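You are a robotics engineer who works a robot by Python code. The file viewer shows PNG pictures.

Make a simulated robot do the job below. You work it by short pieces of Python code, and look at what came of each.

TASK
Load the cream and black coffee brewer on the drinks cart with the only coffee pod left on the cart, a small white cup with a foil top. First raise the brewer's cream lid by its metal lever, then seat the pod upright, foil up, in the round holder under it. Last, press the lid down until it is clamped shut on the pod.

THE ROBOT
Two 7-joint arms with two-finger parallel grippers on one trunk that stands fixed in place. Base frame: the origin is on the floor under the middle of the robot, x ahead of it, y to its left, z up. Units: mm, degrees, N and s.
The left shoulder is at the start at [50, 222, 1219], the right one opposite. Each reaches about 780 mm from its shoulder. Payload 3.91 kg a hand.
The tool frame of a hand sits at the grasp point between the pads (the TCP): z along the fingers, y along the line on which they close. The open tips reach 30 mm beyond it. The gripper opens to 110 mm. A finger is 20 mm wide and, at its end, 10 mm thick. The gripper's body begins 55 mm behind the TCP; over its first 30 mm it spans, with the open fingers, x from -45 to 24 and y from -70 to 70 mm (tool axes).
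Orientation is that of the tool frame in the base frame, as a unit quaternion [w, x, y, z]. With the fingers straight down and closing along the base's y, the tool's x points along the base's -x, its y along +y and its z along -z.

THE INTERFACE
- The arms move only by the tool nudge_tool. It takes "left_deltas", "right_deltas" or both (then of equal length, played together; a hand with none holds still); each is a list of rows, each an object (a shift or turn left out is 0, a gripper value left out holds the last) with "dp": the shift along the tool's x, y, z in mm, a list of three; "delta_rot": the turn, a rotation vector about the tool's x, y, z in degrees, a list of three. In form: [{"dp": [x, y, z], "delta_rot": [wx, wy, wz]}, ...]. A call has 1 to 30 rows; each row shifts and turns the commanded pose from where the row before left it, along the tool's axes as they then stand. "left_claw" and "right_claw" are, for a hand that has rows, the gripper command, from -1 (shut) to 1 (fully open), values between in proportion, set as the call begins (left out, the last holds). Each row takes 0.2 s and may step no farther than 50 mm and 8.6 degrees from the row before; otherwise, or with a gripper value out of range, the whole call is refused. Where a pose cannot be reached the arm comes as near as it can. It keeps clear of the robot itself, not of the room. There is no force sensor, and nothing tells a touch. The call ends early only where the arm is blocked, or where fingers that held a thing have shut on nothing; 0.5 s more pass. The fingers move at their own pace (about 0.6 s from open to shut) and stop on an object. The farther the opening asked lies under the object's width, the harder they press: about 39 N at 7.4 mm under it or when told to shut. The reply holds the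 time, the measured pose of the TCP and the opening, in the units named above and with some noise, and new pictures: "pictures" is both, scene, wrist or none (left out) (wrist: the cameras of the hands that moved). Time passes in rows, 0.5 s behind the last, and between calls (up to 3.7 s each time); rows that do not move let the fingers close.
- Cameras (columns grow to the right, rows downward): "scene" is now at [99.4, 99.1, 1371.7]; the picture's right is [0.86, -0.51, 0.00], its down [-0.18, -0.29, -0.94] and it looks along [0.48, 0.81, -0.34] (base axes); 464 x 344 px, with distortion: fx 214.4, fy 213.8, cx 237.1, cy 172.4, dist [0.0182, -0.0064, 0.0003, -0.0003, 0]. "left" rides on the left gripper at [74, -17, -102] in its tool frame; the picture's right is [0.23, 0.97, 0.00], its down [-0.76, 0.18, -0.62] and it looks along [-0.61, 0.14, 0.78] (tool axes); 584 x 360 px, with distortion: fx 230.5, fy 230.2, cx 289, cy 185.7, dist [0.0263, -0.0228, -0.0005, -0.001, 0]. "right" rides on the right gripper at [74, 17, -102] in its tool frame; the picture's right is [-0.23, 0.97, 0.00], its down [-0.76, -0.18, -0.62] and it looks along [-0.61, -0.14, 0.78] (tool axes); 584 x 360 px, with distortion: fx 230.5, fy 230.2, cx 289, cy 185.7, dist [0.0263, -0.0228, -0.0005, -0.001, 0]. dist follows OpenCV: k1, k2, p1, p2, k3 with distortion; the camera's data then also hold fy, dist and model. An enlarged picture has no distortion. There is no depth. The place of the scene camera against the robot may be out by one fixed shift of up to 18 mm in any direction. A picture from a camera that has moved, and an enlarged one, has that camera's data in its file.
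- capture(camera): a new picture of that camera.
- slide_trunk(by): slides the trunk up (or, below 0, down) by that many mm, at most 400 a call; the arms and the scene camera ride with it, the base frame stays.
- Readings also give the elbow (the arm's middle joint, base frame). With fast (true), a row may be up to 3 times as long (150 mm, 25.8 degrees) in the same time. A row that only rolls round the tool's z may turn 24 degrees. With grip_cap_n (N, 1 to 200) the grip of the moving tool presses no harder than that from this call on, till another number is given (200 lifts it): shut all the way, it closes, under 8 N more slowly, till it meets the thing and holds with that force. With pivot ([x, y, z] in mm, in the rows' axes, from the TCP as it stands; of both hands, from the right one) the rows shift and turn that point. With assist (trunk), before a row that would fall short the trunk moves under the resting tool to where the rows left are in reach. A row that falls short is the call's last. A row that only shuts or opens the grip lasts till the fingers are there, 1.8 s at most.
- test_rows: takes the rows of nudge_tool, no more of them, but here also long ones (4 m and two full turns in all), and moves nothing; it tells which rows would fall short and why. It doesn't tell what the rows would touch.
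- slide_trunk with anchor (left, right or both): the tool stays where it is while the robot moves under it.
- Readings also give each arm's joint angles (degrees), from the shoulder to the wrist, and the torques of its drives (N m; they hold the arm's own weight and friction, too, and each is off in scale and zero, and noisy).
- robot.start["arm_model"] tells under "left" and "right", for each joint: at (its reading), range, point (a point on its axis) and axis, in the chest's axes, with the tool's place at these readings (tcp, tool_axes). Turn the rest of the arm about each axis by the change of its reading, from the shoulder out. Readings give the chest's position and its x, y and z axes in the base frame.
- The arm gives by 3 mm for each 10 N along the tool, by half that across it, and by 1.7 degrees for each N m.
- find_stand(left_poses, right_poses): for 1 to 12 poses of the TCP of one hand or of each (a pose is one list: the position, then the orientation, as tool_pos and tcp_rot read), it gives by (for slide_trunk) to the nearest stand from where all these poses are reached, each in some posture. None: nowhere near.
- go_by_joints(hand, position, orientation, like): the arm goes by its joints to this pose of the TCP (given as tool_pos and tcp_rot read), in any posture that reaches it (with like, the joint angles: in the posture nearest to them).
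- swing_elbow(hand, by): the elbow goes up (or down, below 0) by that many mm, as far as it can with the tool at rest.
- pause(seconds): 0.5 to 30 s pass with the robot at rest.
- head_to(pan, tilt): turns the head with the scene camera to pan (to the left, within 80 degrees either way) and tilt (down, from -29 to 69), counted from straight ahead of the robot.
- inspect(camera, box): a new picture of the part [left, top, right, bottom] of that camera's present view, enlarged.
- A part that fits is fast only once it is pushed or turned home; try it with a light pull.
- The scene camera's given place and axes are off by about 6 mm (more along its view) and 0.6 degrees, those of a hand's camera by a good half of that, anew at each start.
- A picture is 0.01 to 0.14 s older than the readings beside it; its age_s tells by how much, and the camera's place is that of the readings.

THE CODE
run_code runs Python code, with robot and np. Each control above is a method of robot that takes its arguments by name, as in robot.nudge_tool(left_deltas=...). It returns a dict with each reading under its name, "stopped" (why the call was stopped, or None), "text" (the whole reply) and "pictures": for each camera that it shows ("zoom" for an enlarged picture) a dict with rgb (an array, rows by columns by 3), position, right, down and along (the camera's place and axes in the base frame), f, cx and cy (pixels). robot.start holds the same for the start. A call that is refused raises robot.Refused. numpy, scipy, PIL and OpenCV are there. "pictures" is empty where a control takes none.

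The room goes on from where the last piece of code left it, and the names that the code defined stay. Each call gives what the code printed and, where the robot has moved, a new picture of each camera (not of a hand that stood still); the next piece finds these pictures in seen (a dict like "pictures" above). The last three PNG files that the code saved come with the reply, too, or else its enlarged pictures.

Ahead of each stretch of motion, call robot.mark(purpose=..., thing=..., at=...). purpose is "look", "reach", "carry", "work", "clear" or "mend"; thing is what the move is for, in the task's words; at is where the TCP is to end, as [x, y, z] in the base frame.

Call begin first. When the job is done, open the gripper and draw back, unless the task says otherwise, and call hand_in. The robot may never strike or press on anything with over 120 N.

Request:
begin()

```text
The code runs in /workdir/runs/start0.
clock: 0.0
left_tool_pos: [279.7, 371.8, 1432.8]
left_tcp_rot: [0.0, 0.0, 1.0, 0.0]
left_gripper_width: 110.2
left_joint angles: [157.6, -18.4, 101.7, 75.2, 28.5, 115.2, 115.3]
left_joint torques: [8.24, -0.99, -2.69, -3.01, -0.07, -0.07, 0.01]
left_elbow: [165.2, 147.7, 1481.0]
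right_tool_pos: [278.8, 9.5, 1383.6]
right_tcp_rot: [-0.001, -0.002, 1.0, 0.001]
right_gripper_width: 110.0
right_joint angles: [142.4, 8.9, -83.1, 77.4, -39.4, 111.1, -98.0]
right_joint torques: [8.02, 2.82, 3.43, -3.47, 0.02, -0.02, -0.02]
right_elbow: [230.5, -248.1, 1459.0]
trunk travel left (down, up): [-461.0, 22.0]
chest position: [-0.1, 0.1, 1218.3]
chest axes: [[1.0, 0.0, 0.0], [0.0, 1.0, 0.0], [0.0, 0.0, 1.0]]
head pan, tilt: [59.1, 20.1]
at 0 s; pictures: scene, right, left
```

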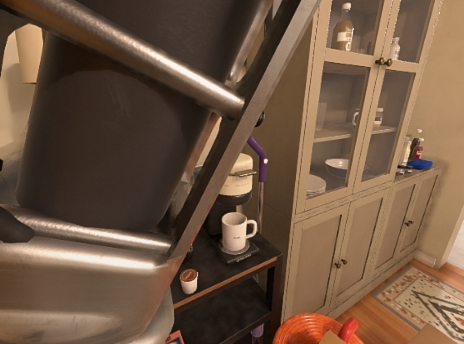

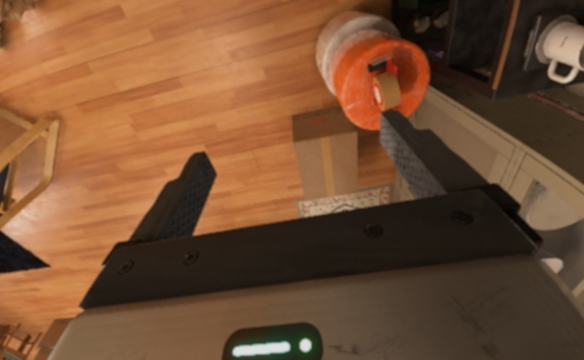

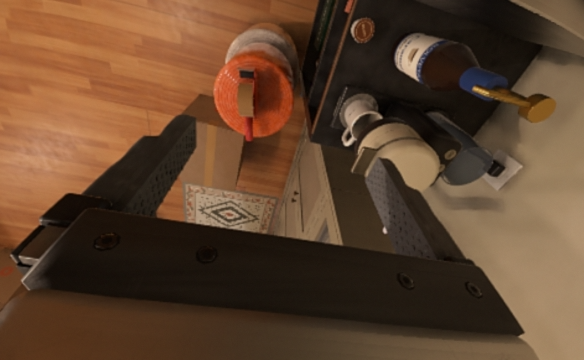

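```python
from PIL import Image
import json
s=robot.start
print(s.keys())
print(s['arm_model'])
for k,p in s['pictures'].items():
    print(k,{a:(b if a!='rgb' else b.shape) for a,b in p.items()})
def save(p,name,sc=2):
    im=Image.fromarray(p['rgb']); im=im.resize((im.width*sc,im.height*sc),Image.LANCZOS); im.save(name)
r=robot.inspect(camera='left',box=[320,0,584,220])
print(r['text'])
print({a:(b if a!='rgb' else b.shape) for a,b in r['pictures']['zoom'].items()})
zl0=r['pictures']['zoom']
save(zl0,'a.png',1)
r=robot.inspect(camera='scene',box=[150,120,310,320])
zs0=r['pictures']['zoom']
save(zs0,'b.png',1)
```

```text
dict_keys(['stopped', 'text', 'clock', 'left_tool_pos', 'left_tcp_rot', 'left_gripper_width', 'left_joint angles', 'left_joint torques', 'left_elbow', 'right_tool_pos', 'right_tcp_rot', 'right_gripper_width', 'right_joint angles', 'right_joint torques', 'right_elbow', 'trunk travel left (down, up)', 'chest position', 'chest axes', 'head pan, tilt', 'pictures', 'arm_model'])
{'left': {'at': [157.63, -18.42, 101.71, 75.24, 28.48, 115.16, 115.35], 'range': [[-66.0, 170.0], [-23.0, 147.0], [-147.0, 147.0], [2.0, 144.0], [-164.0, 164.0], [-115.0, 115.0], [-172.0, 172.0]], 'point': [[50.0, 157.8, 0.0], [50.0, 222.2, 0.0], [82.2, 194.0, 78.3], [163.6, 146.8, 265.3], [204.7, 211.3, 320.4], [280.5, 371.5, 403.7], [280.5, 371.5, 348.7]], 'axis': [[0.0, -1.0, 0.0], [-0.9248, 0.0, 0.3805], [-0.361, 0.3159, -0.8774], [-0.8811, 0.1926, 0.4319], [-0.3874, -0.8178, -0.4255], [-0.9038, 0.4279, 0.0004], [0.0002, -0.0005, 1.0]], 'slides': [False, False, False, False, False, False, False], 'tcp': [280.5, 371.6, 213.7], 'tool_axes': [[-1.0, -0.0002, 0.0002], [-0.0002, 1.0, 0.0005], [-0.0002, 0.0005, -1.0]]}, 'right': {'at': [142.36, 8.88, -83.08, 77.41, -39.39, 111.09, -98.03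], 'range': [[-66.0, 170.0], [-23.0, 147.0], [-147.0, 147.0], [2.0, 144.0], [-164.0, 164.0], [-115.0, 115.0], [-172.0, 172.0]], 'point': [[50.0, -157.8, 0.0], [50.0, -222.2, 0.0], [103.9, -236.0, 69.8], [229.5, -248.6, 236.7], [253.3, -170.8, 284.4], [278.7, 10.1, 355.1], [278.7, 10.2, 300.1]], 'axis': [[0.0, -1.0, 0.0], [0.7918, 0.0, -0.6107], [0.6034, -0.1544, 0.7823], [-0.7974, -0.1191, 0.5915], [0.1298, 0.9235, 0.3609], [-0.9903, 0.1393, -0.0004], [0.0006, 0.0011, -1.0]], 'slides': [False, False, False, False, False, False, False], 'tcp': [278.8, 10.3, 165.1], 'tool_axes': [[-1.0, -0.0004, -0.0006], [-0.0004, 1.0, 0.0011], [0.0006, 0.0011, -1.0]]}}
scene {'position': array([  99.4,   99.1, 1371.7]), 'right': array([ 0.8577, -0.5142,  0.    ]), 'down': array([-0.1763, -0.2941, -0.9394]), 'along': array([ 0.483 ,  0.8057, -0.3429]), 'f': 214.4, 'cx': 237.1, 'cy': 172.4, 'fy': 213.8, 'dist': array([ 0.0182, -0.0064,  0.0003, -0.0003,  0.    ]), 'model': 'radial', 'age_s': 0.033, 'rgb': (344, 464, 3)}
right {'position': array([ 204.8,   26.5, 1484.5]), 'right': array([0.2265, 0.974 , 0.0018]), 'down': array([ 0.7613, -0.1782,  0.6235]), 'along': array([ 0.6075, -0.1398, -0.7819]), 'f': 230.5, 'cx': 289.0, 'cy': 185.7, 'fy': 230.2, 'dist': array([ 0.0263, -0.0228, -0.0005, -0.001 ,  0.    ]), 'model': 'radial', 'age_s': 0.043, 'rgb': (360, 584, 3)}
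left {'position': array([ 205.1,  352.7, 1533.7]), 'right': array([-2.281e-01,  9.736e-01,  7.000e-04]), 'down': array([0.7616, 0.178 , 0.6232]), 'along': array([ 0.6066,  0.1426, -0.7821]), 'f': 230.5, 'cx': 289.0, 'cy': 185.7, 'fy': 230.2, 'dist': array([ 0.0263, -0.0228, -0.0005, -0.001 ,  0.    ]), 'model': 'radial', 'age_s': 0.047, 'rgb': (360, 584, 3)}
1.43 times; it has an f, cx and cy of its own
{'position': array([ 205.1,  352.7, 1533.7]), 'right': array([-2.281e-01,  9.736e-01,  7.000e-04]), 'down': array([0.7616, 0.178 , 0.6232]), 'along': array([ 0.6066,  0.1426, -0.7821]), 'f': 330.1, 'cx': 23.9, 'cy': 308.4, 'age_s': 0.047, 'rgb': (359, 584, 3)}
at 0 s; pictures: a.png, b.png
```

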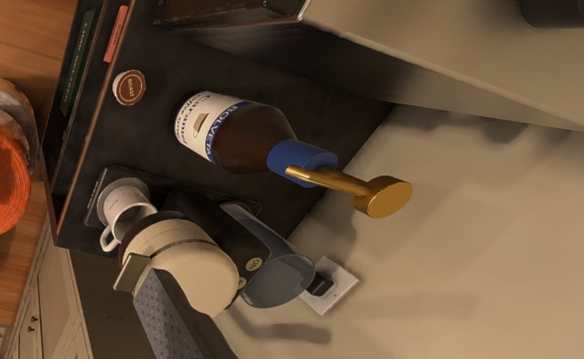

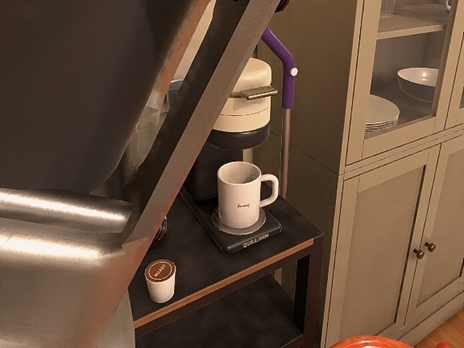

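```python
import cv2
def zoom(cam,box,name=None,sc=2):
    r=robot.inspect(camera=cam,box=box); z=r['pictures']['zoom']
    if name: save(z,name,sc)
    return z
def ray(p,u,v):
    f=p['f']; fy=p.get('fy',f)
    if 'dist' in p and p['dist'] is not None:
        K=np.array([[f,0,p['cx']],[0,fy,p['cy']],[0,0,1]])
        x,y=cv2.undistortPoints(np.array([[[u,v]]],float),K,np.array(p['dist'],float))[0,0]
    else:
        x=(u-p['cx'])/f; y=(v-p['cy'])/fy
    d=x*np.array(p['right'])+y*np.array(p['down'])+np.array(p['along'])
    return np.array(p['position'],float),d/np.linalg.norm(d)
def proj(p,P):
    d=np.array(P,float)-p['position']
    x=d@p['right'];y=d@p['down'];z=d@p['along']
    x/=z;y/=z
    f=p['f']; fy=p.get('fy',f)
    if 'dist' in p and p['dist'] is not None:
        k1,k2,p1,p2,k3=p['dist']; r2=x*x+y*y; s=1+k1*r2+k2*r2*r2+k3*r2**3
        x,y=x*s+2*p1*x*y+p2*(r2+2*x*x), y*s+p1*(r2+2*y*y)+2*p2*x*y
    return np.array([p['cx']+f*x,p['cy']+fy*y])
def tri(*rays):
    A=np.zeros((3,3));b=np.zeros(3)
    for o,d in rays:
        M=np.eye(3)-np.outer(d,d);A+=M;b+=M@o
    P=np.linalg.solve(A,b)
    return P,[float(np.linalg.norm(np.cross(P-o,d))) for o,d in rays]
def onz(r,z):
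    o,d=r; return o+d*(z-o[2])/d[2]
zs1=zoom('scene',[200,142,280,212],'a.png')
zl1=zoom('left',[335,100,455,200],'b.png')
zs2=zoom('scene',[165,240,245,300],'c.png')
```

```text
at 0 s; pictures: a.png, b.png, c.png
```

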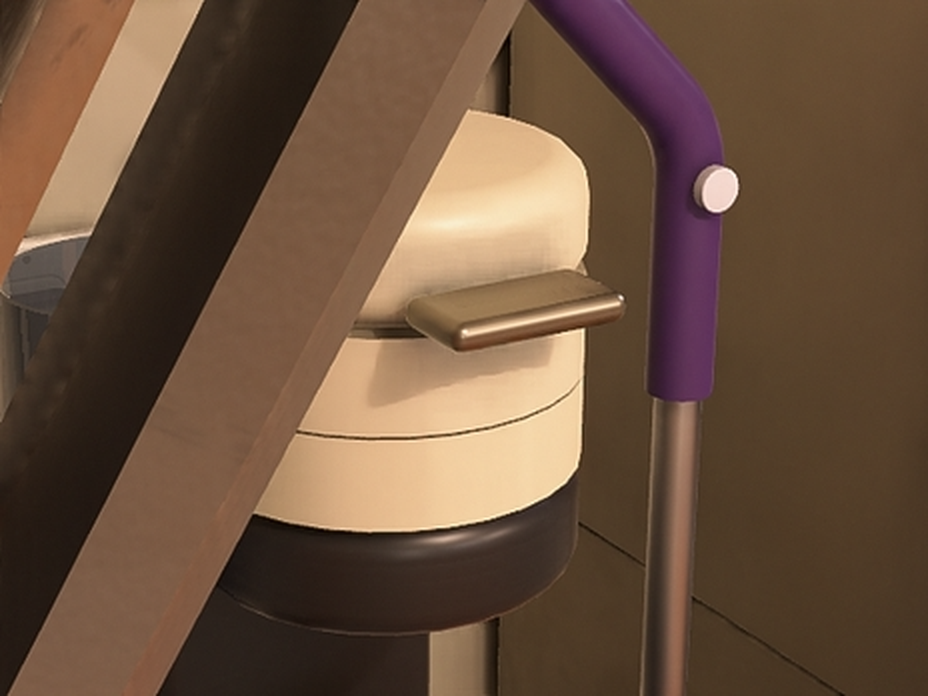

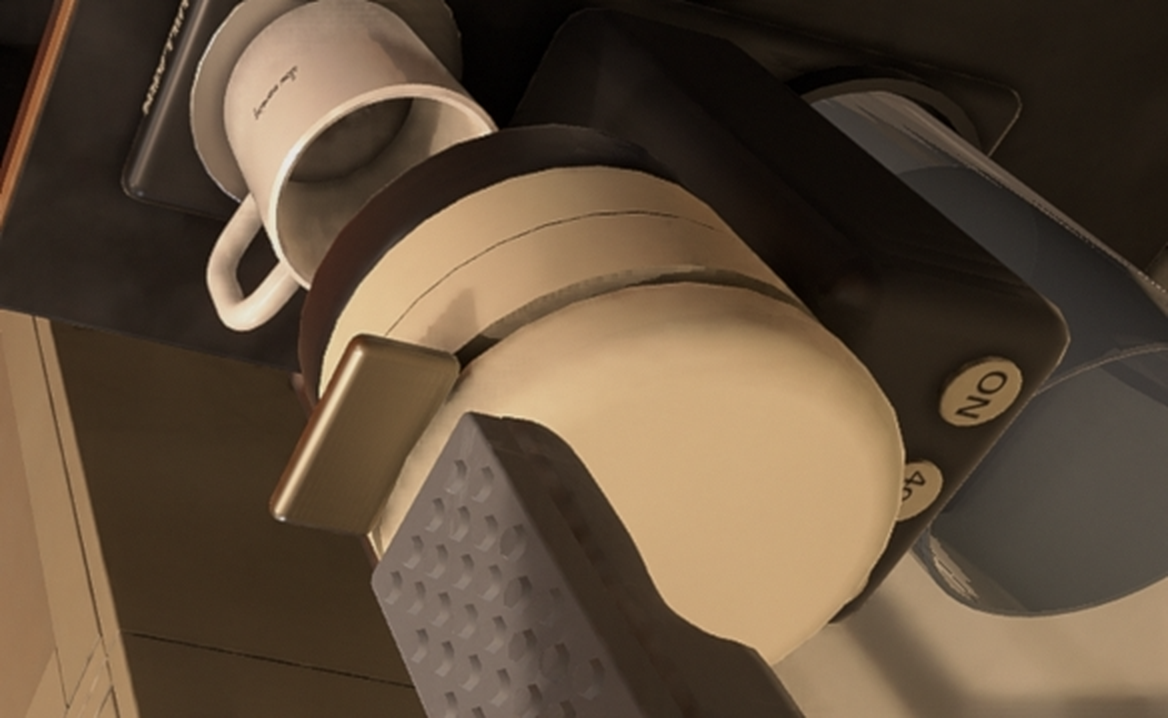

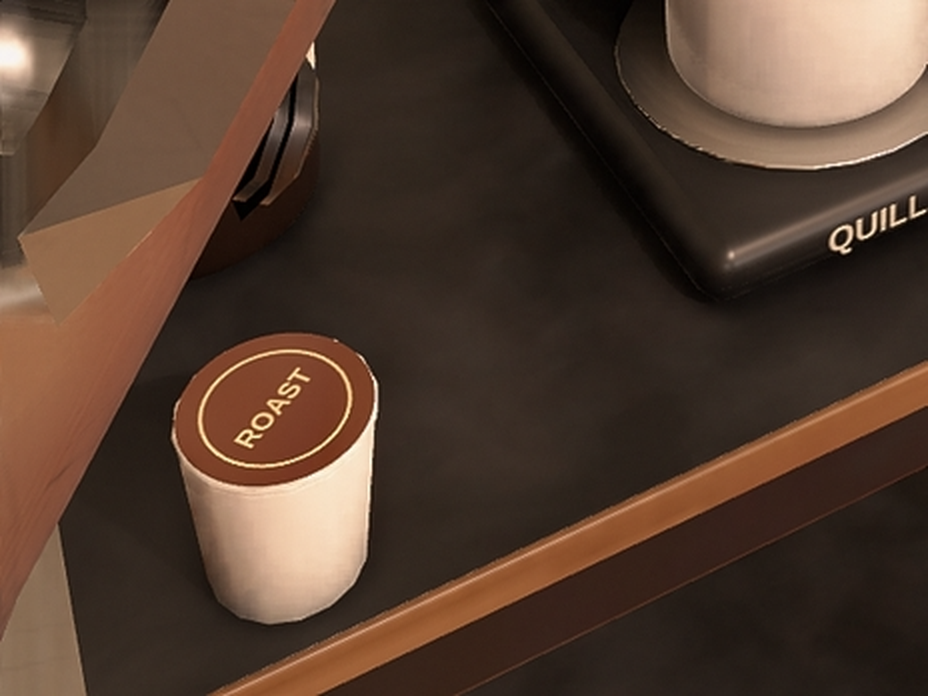

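```python
zl2=zoom('left',[315,0,415,62],'a.png')
zr1=zoom('right',[464,0,584,120],'b.png')
zl3=zoom('left',[330,0,584,200],'c.png')
```

```text
at 0 s; pictures: a.png, b.png, c.png
```

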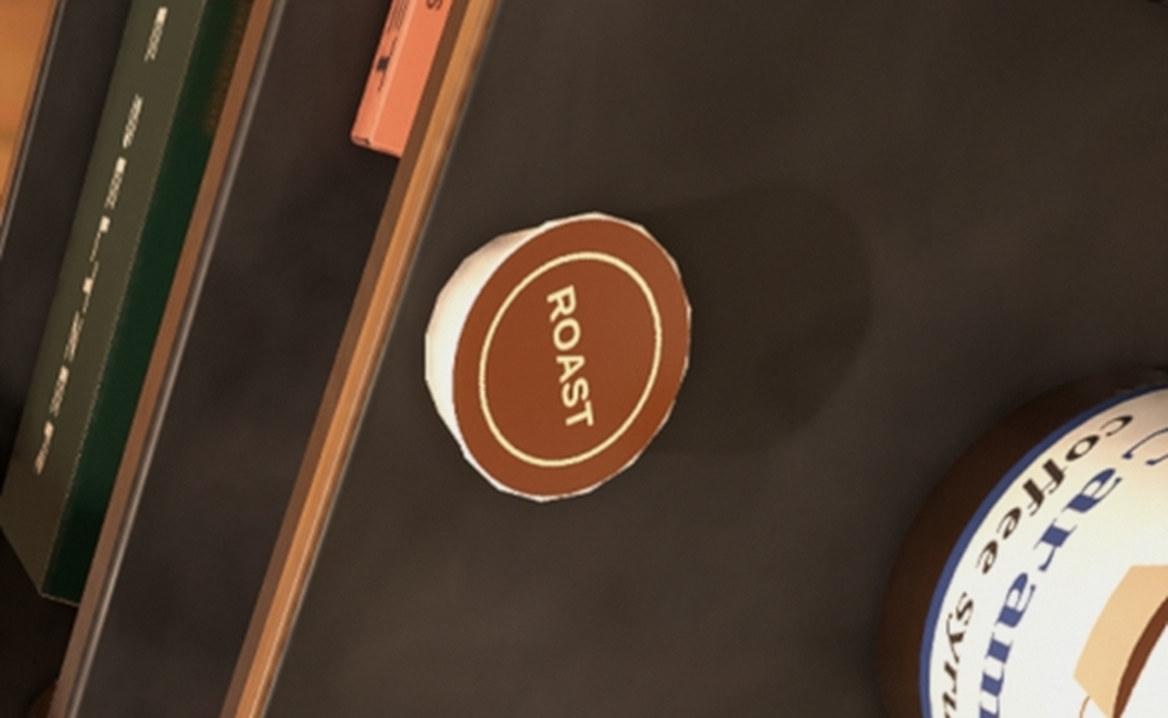

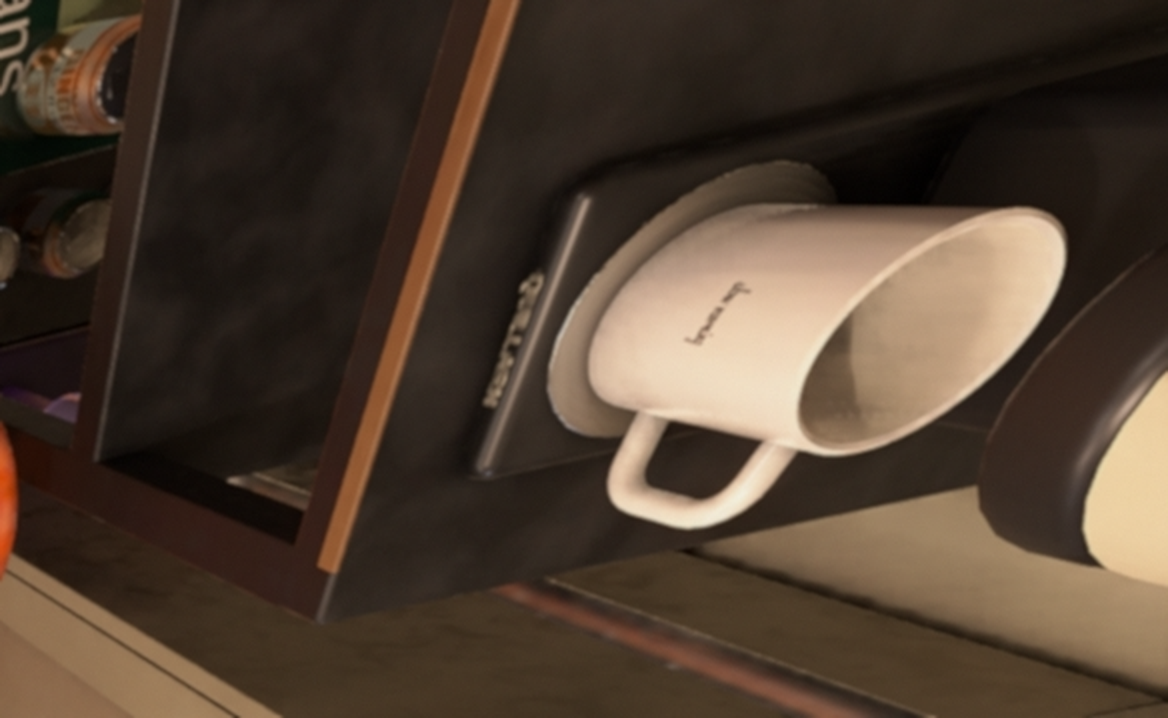

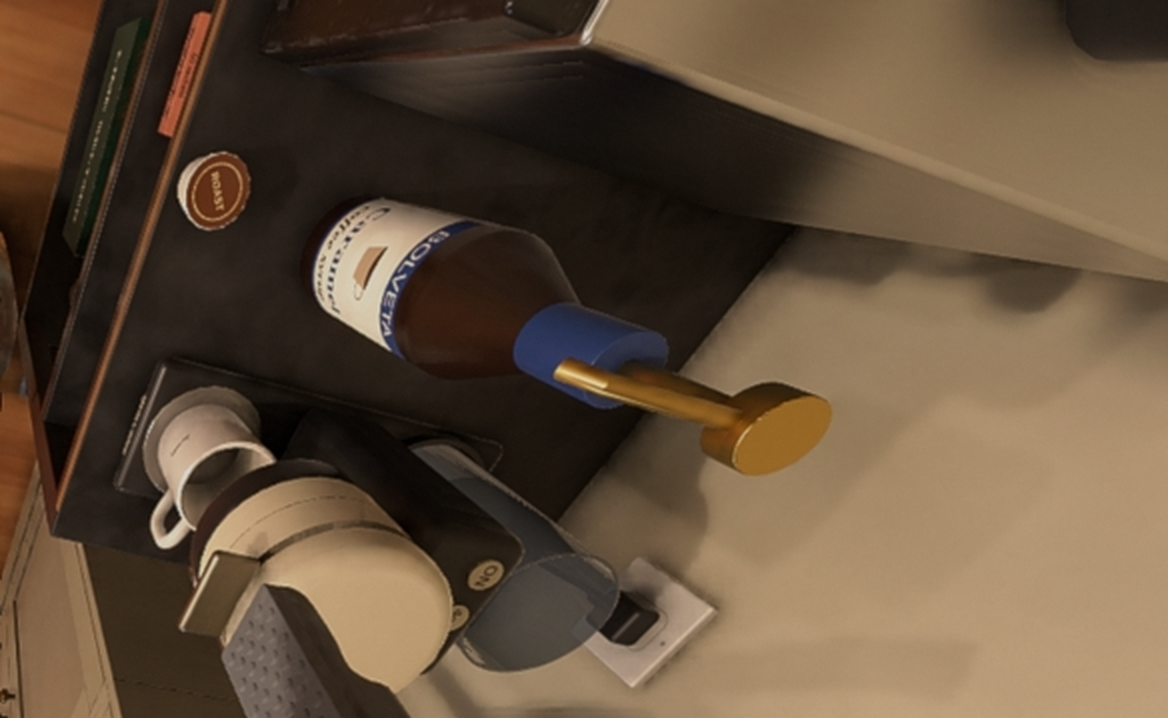

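```python
np.set_printoptions(precision=1,suppress=True)
def R2(p,u,v,sc=2): return ray(p,(u+0.5)/sc-0.5,(v+0.5)/sc-0.5)
print('pod top',tri(R2(zs2,275,409),R2(zl2,571,359)))
print('lever front left top',tri(R2(zs1,462,330),R2(zl1,360,342)))
print('lever front right top',tri(R2(zs1,622,299),R2(zl1,280,516)))
print('lever rear left',tri(R2(zs1,410,300),R2(zl1,455,362)))
print('base FL corner',tri(R2(zs2,731,258),R2(zl3,163,364),R2(zr1,583,199)))
print('base FL corner',tri(R2(zl3,163,364),R2(zr1,583,199)))
print('base FR corner',tri(R2(zl1,134,193),R2(zr1,483,470)))
print('cart FR corner',tri(R2(zl3,55,538),R2(zr1,322,620)))
print('cart FR wood end',tri(R2(zl3,60,510),R2(zr1,330,570),R2(zs0,313,240,1)))
```

```text
pod top (array([213.9, 521.1, 942.2]), [3.1250814435585044, 3.1250814435584604])
lever front left top (array([ 364.4,  523.4, 1182.3]), [2.5798670118298115, 2.579867011829706])
lever front right top (array([ 416.5,  525.9, 1180.5]), [3.320523354068613, 3.320523354068332])
lever rear left (array([ 363.8,  547.8, 1182.9]), [2.810438860759695, 2.8104388607598283])
base FL corner (array([337.2, 537.4, 905.4]), [6.851686960520798, 1.7192667051711397, 5.898354524216259])
base FL corner (array([340.9, 540.2, 893.4]), [0.43149430528996857, 0.43149430529001287])
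base FR corner (array([453.5, 542.6, 892.4]), [3.6843364406238335, 3.684336440623766])
cart FR corner (array([524.7, 502.2, 874.8]), [4.013058998873013, 4.013058998872787])
cart FR wood end (array([490.6, 497.7, 882.8]), [4.0036417651427625, 5.506700559717284, 6.819875056985326])
at 0 s; pictures: none, as the robot has not moved
```

```python
from scipy.spatial.transform import Rotation as Rot
from scipy.optimize import least_squares
for z in (880,890):
    print(z,'bottle base front',onz(R2(zl3,300,260),z),'box corner',onz(R2(zl3,265,52),z),onz(R2(zl3,310,72),z),'cart rear',onz(R2(zl3,795,228),z),onz(R2(zl3,560,520),z))
    print('cart front edge',onz(R2(zl3,225,5),z),onz(R2(zl3,62,505),z))
for z in (1150,1200,1250,1300):
    print(z,'pump top',onz(R2(zl3,782,435),z),'spout',onz(R2(zl3,560,372),z),'box top corner',onz(R2(zl3,590,42),z), onz(R2(zl3,1160,255),z))
for z in (1200,1210,1220,1230):
    print(z,'lid top centre',onz(R2(zl1,690,510),z))
AM=s['arm_model']
def fk(q,hand='left',full=False):
    m=AM[hand]; R=np.eye(3); t=np.zeros(3); pts=[]
    for i in range(7):
        a=np.array(m['axis'][i]);a/=np.linalg.norm(a);p=np.array(m['point'][i])
        pts.append(R@p+t)
        Ri=Rot.from_rotvec(a*np.radians(q[i]-m['at'][i])).as_matrix()
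        t=R@(p-Ri@p)+t; R=R@Ri
    P=R@np.array(m['tcp'])+t; T=R@np.array(m['tool_axes']).T
    return (P,T,np.array(pts)) if full else (P,T)
print(fk([0,0,0,0,0,0,0],full=True))
print(fk([0,0,0,90,0,0,0],full=True))
import inspect as _i
print([a for a in dir(robot) if not a.startswith('_')])
```

```text
880 bottle base front [245.1 620.7 880. ] box corner [136.  535.1 880. ] [138.5 570.6 880. ] cart rear [137.2 985.6 880. ] [393.  984.8 880. ]
cart front edge [120.2 498.  880. ] [490.4 497.6 880. ]
890 bottle base front [244.5 616.6 890. ] box corner [137.  532.3 890. ] [139.5 567.3 890. ] cart rear [138.2 975.9 890. ] [390.1 975.2 890. ]
cart front edge [121.5 495.8 890. ] [486.1 495.4 890. ]
1150 pump top [ 244.8  804.8 1150. ] spout [ 244.1  664.6 1150. ] box top corner [ 131.9  585.5 1150. ] [ 135.1  900.1 1150. ]
1200 pump top [ 239.6  745.9 1200. ] spout [ 239.   623.9 1200. ] box top corner [ 141.5  555.2 1200. ] [ 144.2  828.8 1200. ]
1250 pump top [ 234.5  687.  1250. ] spout [ 233.9  583.3 1250. ] box top corner [ 151.   524.9 1250. ] [ 153.4  757.4 1250. ]
1300 pump top [ 229.3  628.1 1300. ] spout [ 228.8  542.7 1300. ] box top corner [ 160.5  494.5 1300. ] [ 162.5  686.1 1300. ]
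1200 lid top centre [ 383.4  612.2 1200. ]
1210 lid top centre [ 378.1  604.4 1210. ]
1220 lid top centre [ 372.8  596.6 1220. ]
1230 lid top centre [ 367.4  588.8 1230. ]
(array([  50.2,  222.3, -775.6]), array([[-1., -0.,  0.],
       [-0.,  1.,  0.],
       [-0.,  0., -1.]]), array([[  50. ,  157.8,    0. ],
       [  50. ,  222.2,    0. ],
       [  50. ,  222.2,  -89.2],
       [  70.1,  222.3, -297.6],
       [  50.1,  222.3, -389.7],
       [  50.1,  222.2, -585.6],
       [  50.2,  222.2, -640.6]]))
(array([ 548.1,  222.3, -317.5]), array([[ 0., -0.,  1.],
       [ 0.,  1.,  0.],
       [-1.,  0.,  0.]]), array([[  50. ,  157.8,    0. ],
       [  50. ,  222.2,    0. ],
       [  50. ,  222.2,  -89.2],
       [  70.1,  222.3, -297.6],
       [ 162.2,  222.3, -317.6],
       [ 358.1,  222.2, -317.6],
       [ 413.1,  222.2, -317.5]]))
['Refused', 'start']
at 0 s; pictures: none, as the robot has not moved
```

```python
z=zoom('scene',[0,0,232,172],'a.png')
z=zoom('scene',[0,172,232,344],'b.png')
z=zoom('left',[100,80,480,300],'c.png')
```

```text
at 0 s; pictures: a.png, b.png, c.png
```

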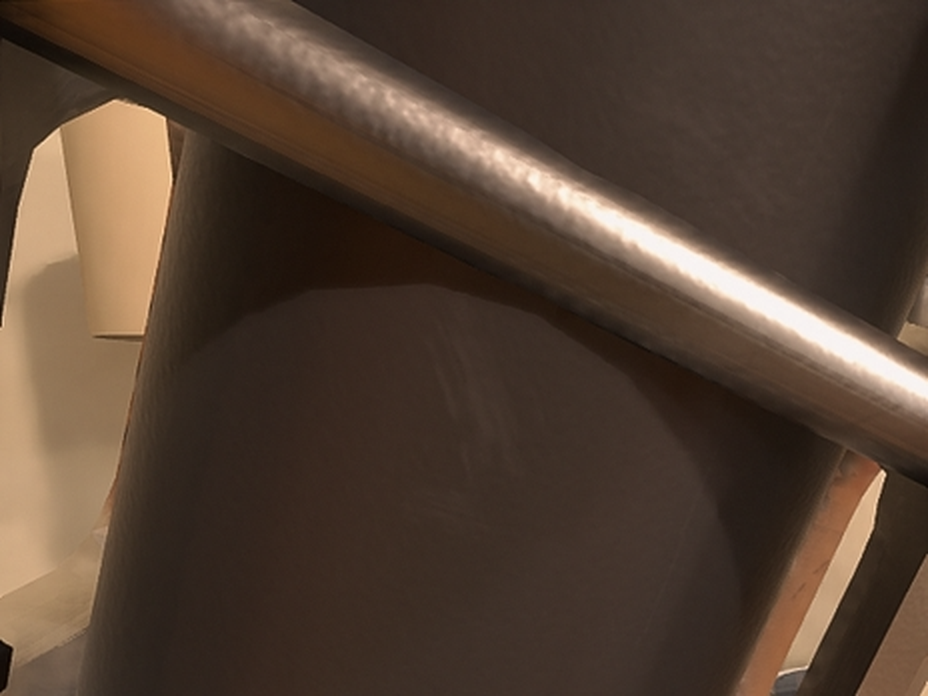

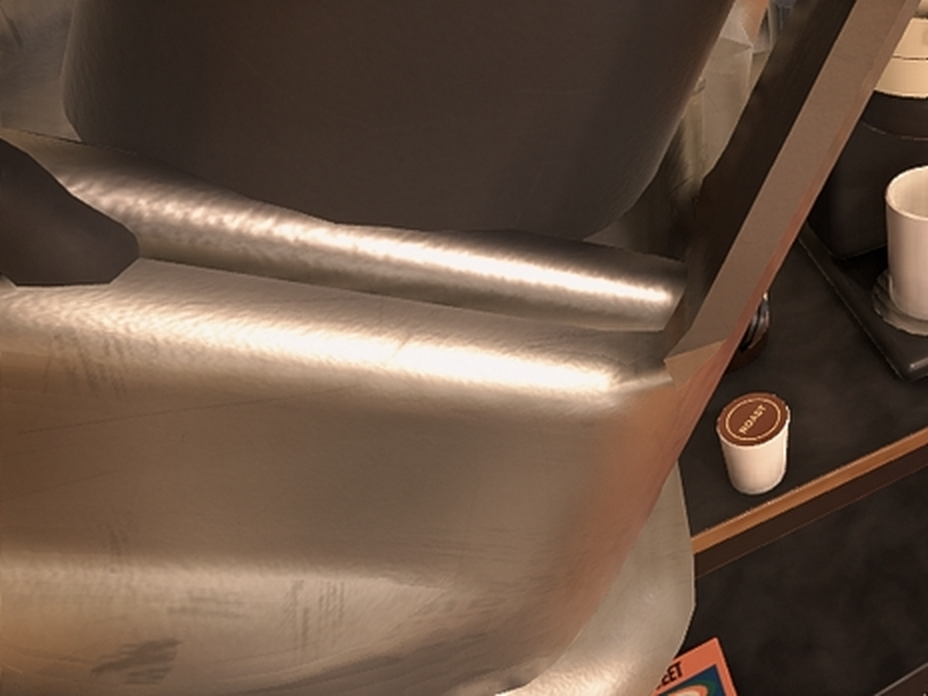

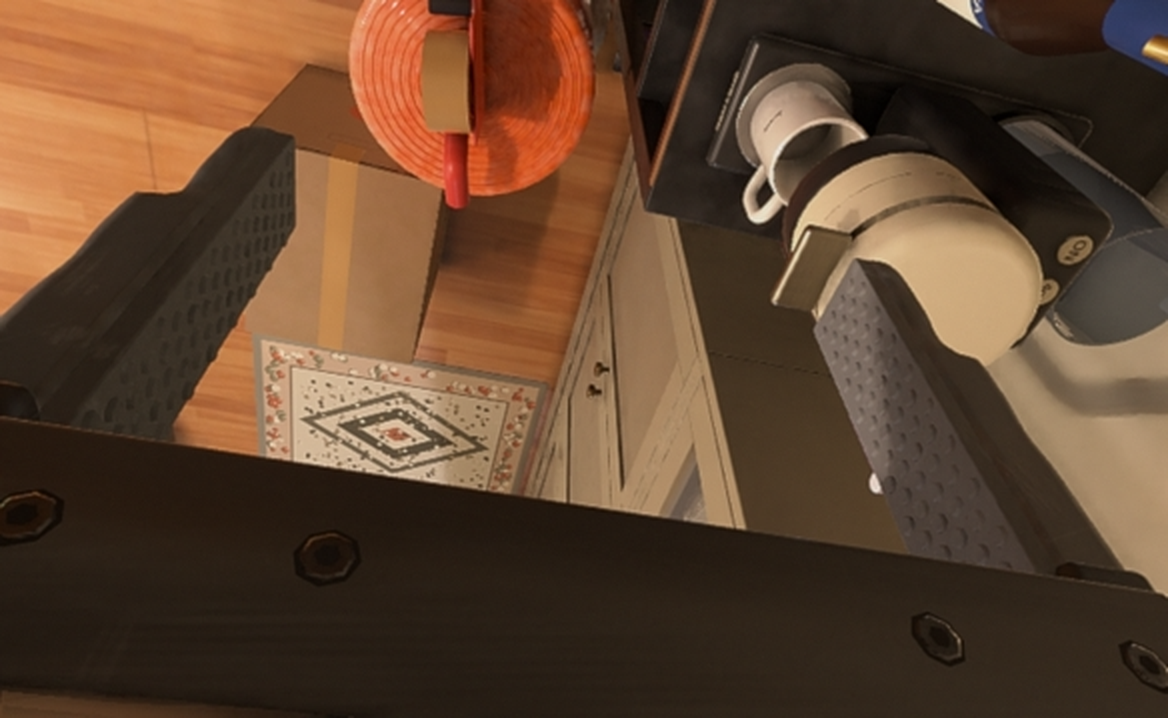

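```python
def q2R(q): return Rot.from_quat([q[1],q[2],q[3],q[0]]).as_matrix()
def R2q(R):
    x,y,z,w=Rot.from_matrix(R).as_quat(); return [float(w),float(x),float(y),float(z)]
def rx(a): return Rot.from_euler('x',a,degrees=True).as_matrix()
def ry(a): return Rot.from_euler('y',a,degrees=True).as_matrix()
def rz(a): return Rot.from_euler('z',a,degrees=True).as_matrix()
Rdown=np.diag([-1.,1,-1])
def rows_from(P0,R0,poses):
    rows=[];P=np.array(P0,float);R=R0
    for P1,R1 in poses:
        rows.append({'dp':[float(v) for v in R.T@(np.array(P1)-P)],'delta_rot':[float(v) for v in np.degrees(Rot.from_matrix(R.T@R1).as_rotvec())]})
        P=np.array(P1,float);R=R1
    return rows
def seg(P0,R0,P1,R1,step=30,rstep=7,n=None,ease=False):
    P0=np.array(P0,float);P1=np.array(P1,float)
    w=Rot.from_matrix(R0.T@R1).as_rotvec()
    if n is None: n=int(max(1,np.ceil(np.linalg.norm(P1-P0)/step),np.ceil(np.degrees(np.linalg.norm(w))/rstep)))
    out=[]
    for i in range(1,n+1):
        t=i/n
        if ease: t=0.4*t+0.6*(3*t*t-2*t**3)
        out.append((P0+(P1-P0)*t,R0@Rot.from_rotvec(w*t).as_matrix()))
    return out
lo=np.array(AM['left']['range'])[:,0];hi=np.array(AM['left']['range'])[:,1]
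def ik(P,R,q0,chest=1218.3,w=0.02):
    def f(q):
        p,T=fk(q); 
        return np.concatenate([p+[0,0,chest]-P,3*np.degrees(Rot.from_matrix(R.T@T).as_rotvec()),w*(q-q0)])
    r=least_squares(f,np.clip(q0,lo+.01,hi-.01),bounds=(lo,hi))
    return r.x,np.linalg.norm(r.fun[:6]),fk(r.x,full=True)[2][3]+[0,0,chest]
Pc=np.array(s['left_tool_pos']);Rc=q2R(s['left_tcp_rot'])
Rlev=rx(90)@Rdown
print(Rlev)
path=seg(Pc,Rc,[390,450,1177],Rlev,n=14,ease=True)
q=np.array(s['left_joint angles'])
for P,R in path:
    q,e,el=ik(P,R,q); print(P,q,round(e,1),el)
print(robot.test_rows(left_deltas=rows_from(Pc,Rc,path))['text'])
```

```text
[[-1.  0.  0.]
 [ 0.  0.  1.]
 [ 0.  1. -0.]]
[ 283.8  374.7 1423.3] [156.8 -20.5 101.5  78.1  28.1 111.1 114.6] 0.0 [ 166.3  136.4 1479.2]
[ 289.7  378.9 1409.7] [158.  -23.  105.3  82.3  25.5 104.  116.2] 0.0 [ 160.4  123.7 1477.3]
[ 297.   384.  1392.8] [166.1 -23.  120.1  87.5  15.9  92.8 125.2] 0.0 [ 127.1  121.9 1488.4]
[ 305.4  390.  1373.1] [170.  -23.  129.3  92.9   8.3  83.  132.3] 1.6 [ 111.1  120.2 1491.9]
[ 314.8  396.7 1351.5] [170.  -23.  134.8  97.    2.1  74.6 138.7] 8.2 [ 112.4  119.  1491.1]
[ 324.7  403.7 1328.5] [170.  -23.  141.1 102.2  -6.4  65.5 148.3] 11.1 [ 113.8  117.5 1490.2]
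[ 334.9  410.9 1304.9] [170.  -23.  147.  108.5 -17.3  56.1 160.6] 8.8 [ 114.9  115.9 1489.4]
[ 345.   418.1 1281.3] [166.  -23.  147.  111.6 -23.8  48.7 168.6] 19.1 [ 133.8  115.9 1484.1]
[ 354.9  425.1 1258.3] [161.7 -23.  147.  112.7 -28.1  44.4 172. ] 32.8 [ 153.4  115.9 1477.1]
[ 364.3  431.8 1236.7] [157.1 -23.  146.  112.  -29.4  42.  172. ] 52.8 [ 173.8  116.2 1468.1]
[ 372.7  437.8 1217. ] [150.4 -23.  143.  109.8 -28.7  40.1 172. ] 71.4 [ 201.4  117.  1452.8]
[ 380.   442.9 1200.1] [143.8 -23.  139.9 106.9 -27.3  39.2 172. ] 87.0 [ 227.   117.8 1434.5]
[ 385.9  447.1 1186.5] [137.6 -23.  136.7 103.7 -25.5  39.3 172. ] 98.9 [ 249.   118.5 1414.8]
[ 390.  450. 1177.] [132.4 -23.  133.9 100.7 -23.7  40.1 172. ] 106.9 [ 265.8  119.2 1396.6]
left hand would fall short: row 1, 2, 3, 4, 5, 6, 7, 8, 9, 10, 11, 12, 13, 14 (row 1: the arm would meet the robot's body; short by 9.0 mm and 3.0 degrees; another posture of the arm reaches the last pose; with assist the robot looks for a place from which the rows are in reach)
at 0 s; pictures: scene
```

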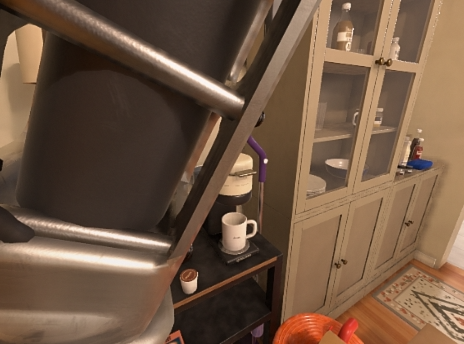

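```python
rng=np.random.default_rng(0)
q0=np.array(s['left_joint angles'])
def allik(P,R,n=150,chest=1218.3):
    S=[]
    for i in range(n):
        q,e,el=ik(P,R,rng.uniform(lo,hi),chest,w=0.003)
        if e<0.5 and not any(np.abs(q-a[0]).max()<10 for a in S): S.append((q,el))
    return sorted(S,key=lambda a:(np.sign(a[0][5]),a[0][0]))
def sweep(qa,qb,n=21,chest=1218.3):
    out=[]
    for t in np.linspace(0,1,n):
        P,T,pts=fk(qa+(qb-qa)*t,full=True); c=np.array([0,0,chest])
        out.append((P+c,pts[3]+c,pts[5]+c,T))
    return out
Rhook=np.array([[0,0,-1.],[-1,0,0],[0,1,0]]).T
print(Rhook,np.linalg.det(Rhook))
for nm,R in (('lev',Rlev),('hook',Rhook)):
  print(nm)
  Pt=np.array([390,430,1180.])
  for q,el in allik(Pt,R):
    sw=sweep(q0,q); d=(Pt-Pc)/np.linalg.norm(Pt-Pc)
    dev=max(np.linalg.norm(np.cross(a[0]-Pc,d)) for a in sw)
    print(q,el,'dev',round(dev),'tcp max',np.max([a[0] for a in sw],0),'elb ymax',round(max(a[1][1] for a in sw)))
```

```text
[[ 0. -1.  0.]
 [ 0.  0.  1.]
 [-1.  0.  0.]] 1.0
lev
[ 26.7  10.3  -3.2 116.4 -82.1 -97.4 -52.4] [199.7 274.3 965.6] dev 236 tcp max [ 466.4  589.9 1559.8] elb ymax 274
[ 26.8  -0.2   3.7 116.4 -88.5 -86.7 -53.3] [202.  222.7 961.6] dev 218 tcp max [ 472.3  572.8 1543.3] elb ymax 223
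[ 28.1 -10.5  10.6 116.4 -94.9 -75.9 -52.9] [205.4 171.6 968.8] dev 208 tcp max [ 478.6  554.2 1530. ] elb ymax 172
[  29.8   27.7  -15.8  116.4  -70.1 -115.   -47.9] [199.  355.6 997. ] dev 271 tcp max [ 459.9  612.8 1597.3] elb ymax 356
[  31.7  -23.    20.2  116.4 -103.6  -62.7  -50.7] [211.2 112.3 992.7] dev 198 tcp max [ 487.   530.3 1518.7] elb ymax 147
[ 26.8   0.1   3.4 116.4  91.7  87.  126.8] [201.9 224.2 961.6] dev 109 tcp max [ 390.   503.8 1432. ] elb ymax 224
[ 29.8  27.6 -15.8 116.4 109.9 115.  132.2] [199.  355.5 997. ] dev 137 tcp max [ 390.   516.3 1432. ] elb ymax 356
[ 31.7 -23.   20.1 116.4  76.4  62.8 129.4] [211.3 112.3 992.7] dev 74 tcp max [ 390.   484.3 1432. ] elb ymax 147
hook
[ 26.6   3.2   1.5 116.4 -86.5 -90.1  36.9] [201.1 239.1 961.7] dev 222 tcp max [ 470.4  578.4 1548.2] elb ymax 239
[  27.    13.8   -5.6  116.4  -79.9 -101.    38.2] [199.3 291.5 969.5] dev 244 tcp max [ 464.6  595.2 1566.3] elb ymax 292
[ 28.2 -10.9  10.9 116.4 -95.2 -75.5  37.1] [205.6 169.5 969.4] dev 208 tcp max [ 479.   553.4 1529.6] elb ymax 169
[  29.8   27.7  -15.8  116.4  -70.1 -115.    42.1] [199.  355.6 997. ] dev 271 tcp max [ 459.9  612.8 1597.3] elb ymax 356
[  31.7  -23.    20.2  116.4 -103.6  -62.7   39.4] [211.3 112.3 992.7] dev 198 tcp max [ 487.   530.3 1518.7] elb ymax 147
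[  26.6    7.5   -1.3  116.4   96.1   94.5 -142.7] [200.3 260.5 963.5] dev 118 tcp max [ 390.   508.1 1432. ] elb ymax 260
[  27.2   -5.     6.8  116.4   88.6   81.7 -143.2] [203.5 198.8 963.6] dev 102 tcp max [ 390.   500.2 1432. ] elb ymax 199
[  29.8   27.6  -15.8  116.4  109.9  115.  -137.8] [199.1 355.5 997. ] dev 137 tcp max [ 390.   516.3 1432. ] elb ymax 356
[  31.7  -23.    20.2  116.4   76.4   62.8 -140.6] [211.3 112.3 992.7] dev 74 tcp max [ 390.   484.2 1432. ] elb ymax 147
at 0 s; pictures: none, as the robot has not moved
```

```python
def Rh(pitch,yaw=0): return rz(yaw)@rx(-pitch)@Rhook   # pitch down from level
def Rl(pitch,yaw=0): return rz(yaw)@rx(-pitch)@Rlev
for nm,P,R in (('pod60',[214,521,930],Rh(60)),('pod45',[214,521,930],Rh(45)),('pod75',[214,521,930],Rh(75)),('put60',[390,605,1190],Rh(60)),('put45',[390,605,1190],Rh(45)),('put75',[390,605,1190],Rh(75)),('open lev',[390,630,1305],Rl(50)),('open hook',[390,610,1290],Rh(20))):
    print(nm)
    for q,el in allik(np.array(P,float),R,n=60): print('  ',q,el)
```

```text
137.9    5.2  122.    82.8 -164.   -45.7   36.3] [ 255.6  265.9 1429.9]
   [149.4  14.6 137.4  82.8 164.  -45.7  57.6] [ 207.5  310.6 1455.7]
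   [ 155.8   72.5 -147.    82.8   74.6  -99.4   87.4] [ 106.2  502.8 1302.4]
   [ -59.5  101.4   79.5   82.8 -118.4  109.3  -96.7] [ 119.2  510.  1254.9]
   [ -24.1  107.5   32.8   82.8 -105.4   99.3  -92.6] [ 106.2  502.7 1302.7]
   [-18.  147.  -22.   82.8 -55.3  58.9 -99.4] [ 143.7  390.5 1446. ]
   [-13.9 117.1  11.2  82.8 -93.4  88.8 -90.9] [ 102.5  485.2 1348.8]
   [-12.3 126.4  -1.   82.8 -82.7  79.2 -91.2] [ 107.2  461.9 1386.3]
   [  67.9   22.4   33.    82.8  127.3  115.  -165.3] [ 307.3  345.9 1132. ]
   [  88.8   77.6  -61.9   82.8 -127.3  115.  -100.7] [ 131.5  509.  1226.2]
   [ 109.5   -2.4   87.1   82.8   66.6   66.2 -171.1] [ 330.8  229.8 1318.7]
   [ 123.5   78.5 -104.2   82.8 -117.6  108.8  -96.4] [ 118.2  509.9 1257.6]
   [ 130.     1.1  112.1   82.8   33.7   49.6 -154.9] [ 282.5  246.6 1403.5]
   [ 139.9    6.5  124.7   82.8   10.8   45.1 -140.3] [ 247.9  272.3 1435.8]
   [ 146.2   11.5  133.    82.8   -6.5   44.8 -128.6] [ 222.   295.9 1450.6]
   [ 155.8   72.5 -147.    82.8 -105.4   99.4  -92.6] [ 106.2  502.8 1302.4]
put45
   [ -59.   100.1   74.2   92.4   49.1 -109.    88.3] [ 114.   511.8 1250.4]
   [ -46.1  101.2   58.8   92.4   52.2 -106.9   90.1] [ 110.9  510.8 1262.6]
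   [ -27.7  105.1   35.3   92.4   58.5 -102.1   93.6] [ 105.8  506.5 1289.3]
   [-17.4 147.  -18.5  92.4 100.7 -59.2 101.3] [ 141.9  389.6 1447.5]
   [-14.7 115.5  11.8  92.4  70.  -91.6  98.6] [ 102.4  489.  1341. ]
   [-13.7 134.7  -8.3  92.4  88.1 -72.1 102.4] [ 118.3  435.6 1415.2]
   [  76.4   78.2  -53.6   92.4   38.5 -115.    81.6] [ 127.1  510.3 1211.9]
   [ 79.4  -2.1  57.3  92.4 -83.3 -77.4   5.2] [ 344.9  228.3 1174.1]
   [ 89.3  -7.1  69.   92.4 -93.8 -66.    4.9] [ 347.7  204.2 1221.6]
   [  96.6   80.   -77.6   92.4   43.9 -112.2   85.1] [ 120.1  511.9 1230.8]
   [ 106.9   80.2  -89.5   92.4   46.1 -110.9   86.5] [ 117.4  512.  1239. ]
   [ 115.7   -9.7   99.7   92.4 -126.9  -40.5   16.6] [ 318.7  191.6 1344.1]
   [ 126.7   -6.5  112.5   92.4 -149.7  -32.6   31.2] [ 293.3  206.8 1390.2]
   [ 144.3   77.1 -134.1   92.4   55.3 -104.6   91.8] [ 108.1  509.1 1275.5]
   [153.9  16.6 147.   92.4 124.2 -41.9  92.1] [ 189.   317.9 1464.3]
   [-17.4 147.  -18.5  92.4 -79.3  59.2 -78.6] [ 141.9  389.6 1447.5]
   [-12.7 127.4  -1.8  92.4 -98.8  79.7 -78.3] [ 109.2  458.8 1390. ]
   [  53.    30.6   20.4   92.4  141.5  115.  -154.4] [ 263.1  379.9 1081.5]
   [  69.7    5.8   45.2   92.4  108.4   90.  -172. ] [ 331.2  266.2 1129.2]
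   [  76.4   78.2  -53.7   92.4 -141.5  115.   -98.4] [ 127.2  510.3 1211.9]
   [ 102.5  -10.2   84.4   92.4   71.6   52.4 -172. ] [ 339.   189.4 1284.3]
   [ 103.5   80.2  -85.6   92.4 -134.6  111.3  -93.9] [ 118.3  512.  1236.4]
   [ 139.6   78.  -128.1   92.4 -126.2  105.8  -89. ] [ 109.5  510.  1269.2]
   [ 153.9   74.2 -147.    92.4 -120.7  101.4  -86. ] [ 105.3  505.6 1293. ]
put75
   [ -66.   103.6   90.7   70.6   71.1 -112.    77.2] [ 131.5  506.8 1254.9]
   [ -48.3  104.4   67.2   70.6   77.7 -107.7   78.5] [ 123.8  505.8 1273.8]
   [-27.5 109.2  36.2  70.6  88.8 -99.9  79.4] [ 114.7  499.3 1307.6]
   [-22.7 147.  -27.2  70.6 150.1 -65.5  60.3] [ 161.   391.9 1437. ]
   [-16.9 119.2  10.8  70.6 104.2 -88.8  78.2] [ 112.1  480.2 1354.5]
   [-16.4 131.5  -7.7  70.6 122.6 -77.1  73.1] [ 124.1  446.8 1400.1]
   [  82.6   20.    46.1   70.6  -66.1 -115.    10.4] [ 324.3  337.4 1196.6]
   [  91.9   13.2   59.7   70.6  -83.3 -103.8    7.2] [ 335.3  306.9 1237.9]
   [ 101.1   75.9  -72.3   70.6   66.1 -115.    75.9] [ 138.   506.2 1241.8]
   [ 106.2    7.9   79.    70.6 -104.7  -88.4    8.3] [ 329.5  282.4 1303.3]
   [ 128.2    9.2  108.    70.6 -139.   -69.2   20.3] [ 282.3  288.7 1393.2]
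   [ 135.6   75.1 -118.1   70.6   79.3 -106.6   78.7] [ 122.2  505.3 1278.5]
   [153.3  27.3 145.2  70.6 162.5 -62.7  53.4] [ 181.1  369.  1442.5]
   [ 154.3   69.9 -147.    70.6   90.3  -98.8   79.5] [ 113.9  498.  1312.4]
   [ -22.8  147.   -27.2   70.6  -29.9   65.5 -119.6] [ 161.1  391.9 1437. ]
   [ -17.1  134.6  -11.7   70.6  -52.5   74.4 -108.8] [ 129.6  436.7 1409.6]
   [  82.6   20.    46.    70.6  113.9  115.  -169.6] [ 324.3  337.4 1196.6]
   [  88.1   15.5   54.3   70.6  103.1  108.2 -172. ] [ 332.6  317.7 1220.8]
   [ 101.1   75.9  -72.3   70.6 -113.9  115.  -104. ] [ 138.   506.2 1241.9]
   [ 112.6   76.4  -87.4   70.6 -109.4  112.3 -102.9] [ 132.2  506.8 1253.5]
   [ 145.3   19.   132.2   70.6    4.5   61.4 -139.5] [ 218.4  333.  1438.2]
   [ 154.3   69.9 -147.    70.6  -89.7   98.8 -100.5] [ 114.   497.9 1312.4]
open lev
   [ -50.3  110.7   82.2   70.6   48.3 -115.   -21.3] [ 147.   493.5 1295.4]
   [ -27.5  115.    46.9   70.6   64.4 -106.6  -15.3] [ 126.2  485.8 1335.3]
   [-16.6 122.2  24.5  70.6  77.7 -97.9 -12.3] [ 114.9  469.5 1371.9]
   [-13.7 147.  -14.9  70.6 114.6 -72.4 -15. ] [ 127.1  388.6 1453.6]
   [-11.9 134.5   2.4  70.6  95.8 -85.  -11.6] [ 112.7  433.9 1418.8]
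   [  82.5   32.3   15.7   70.6  -48.3 -115.   -73.3] [ 298.9  386.1 1205.2]
   [  85.1   26.2   23.9   70.6  -59.3 -109.5  -77.6] [ 314.1  360.9 1214. ]
   [ 91.8  15.9  39.1  70.6 -77.8 -97.9 -82.3] [ 332.1  315.8 1242.9]
   [100.1   8.1  53.7  70.6 -93.9 -86.4 -83.1] [ 335.7  280.3 1281.4]
   [ 114.8    1.2   76.2   70.6 -118.1  -70.4  -78.4] [ 317.7  248.1 1347.3]
   [ 129.7   69.3  -97.8   70.6   48.3 -115.   -21.3] [ 147.   493.5 1295.4]
   [ 129.9    0.5   98.    70.6 -144.8  -58.7  -67. ] [ 280.1  244.5 1406.8]
   [151.5  10.5 131.3  70.6 164.  -54.5 -38. ] [ 199.8  291.3 1466.8]
   [ 159.8   61.1 -147.    70.6   72.2 -101.7  -13.3] [ 118.7  477.4 1356.6]
   [ -50.3  110.7   82.2   70.6 -131.7  115.   158.7] [ 147.   493.5 1295.4]
   [ -29.5  114.2   50.4   70.6 -117.3  107.6  164.2] [ 128.2  487.2 1330.7]
   [-13.7 147.  -14.8  70.6 -65.4  72.4 165. ] [ 127.2  388.5 1453.6]
   [-12.  139.2  -4.3  70.6 -77.4  80.2 167.7] [ 116.3  417.9 1433.4]
   [ 82.5  32.3  15.7  70.6 131.7 115.  106.8] [ 298.9  386.1 1205.2]
   [ 88.4  20.4  32.1  70.6 110.5 103.5  99.4] [ 325.5  336.1 1227.7]
   [97.4 10.3 49.1 70.6 91.  89.9 96.8] [ 336.   290.2 1268.8]
   [139.7   3.2 112.5  70.6  14.2  54.3 124.5] [ 247.4  257.2 1439.2]
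   [144.2   5.4 119.5  70.6   3.3  53.5 130.8] [ 230.3  267.4 1451.6]
   [ 145.8   67.1 -121.9   70.6 -121.1  109.8  162.9] [ 132.7  489.8 1321. ]
open hook
   [ -63.2  103.3   84.2   95.9   22.1 -115.    77.2] [ 129.6  507.2 1256.2]
   [ -41.5  105.2   57.8   95.9   29.5 -112.5   82.9] [ 120.6  504.9 1282. ]
   [-12.6 147.  -11.7  95.9  74.6 -75.8 110.5] [ 123.   387.7 1455.5]
   [-11.8 124.9   8.7  95.9  55.  -96.5 100.9] [ 104.7  464.4 1383.6]
   [  54.7   50.5   -3.8   95.9  -27.6 -113.2   37.6] [ 216.9  451.1 1124.8]
   [  54.9   41.     5.1   95.9  -39.3 -107.8   28.8] [ 244.4  418.7 1106.1]
   [ 58.   27.4  16.3  95.9 -53.9 -97.4  18.8] [ 281.9  364.3 1095.9]
   [ 65.2  11.5  30.2  95.9 -69.6 -81.6  10.4] [ 320.2  291.3 1112.5]
   [ 78.9  -5.   49.6  95.9 -87.6 -60.    5.9] [ 344.7  211.6 1173.5]
   [ 86.8 -10.6  59.7  95.9 -96.6 -50.1   6.3] [ 345.9  184.7 1211.8]
   [ 116.7   76.7  -95.8   95.9   22.1 -115.    77.2] [ 129.6  507.2 1256.2]
   [ 122.4  -16.2  102.5   95.9 -164.   -20.9   46.7] [ 298.4  158.2 1370.6]
   [ 125.7   76.2 -106.5   95.9   24.9 -114.1   79.4] [ 126.   506.7 1265.9]
   [137.7 -10.1 121.2  95.9 141.2 -24.4  89.9] [ 256.7  186.8 1430.4]
   [ -12.6  147.   -11.7   95.9 -105.4   75.9  -69.4] [ 123.1  387.6 1455.5]
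   [  54.6   47.6   -0.9   95.9  148.7  111.7 -145.2] [ 225.3  441.7 1118.2]
   [  69.6    4.9   36.9   95.9  103.8   73.8 -172. ] [ 332.6  259.6 1130.3]
   [  92.9  -13.5   67.3   95.9   76.2   43.3 -172. ] [ 342.9  170.5 1241. ]
   [ 117.8  -16.9   97.    95.9   30.5   22.7 -144.6] [ 308.2  154.7 1351.5]
   [ 126.7  -15.   107.7   95.9    0.3   20.3 -120.7] [ 288.1  163.5 1388.1]
   [ 156.8   69.2 -147.    95.9 -140.9  107.9  -89.9] [ 111.2  496.4 1318.5]
at 0 s; pictures: none, as the robot has not moved
```

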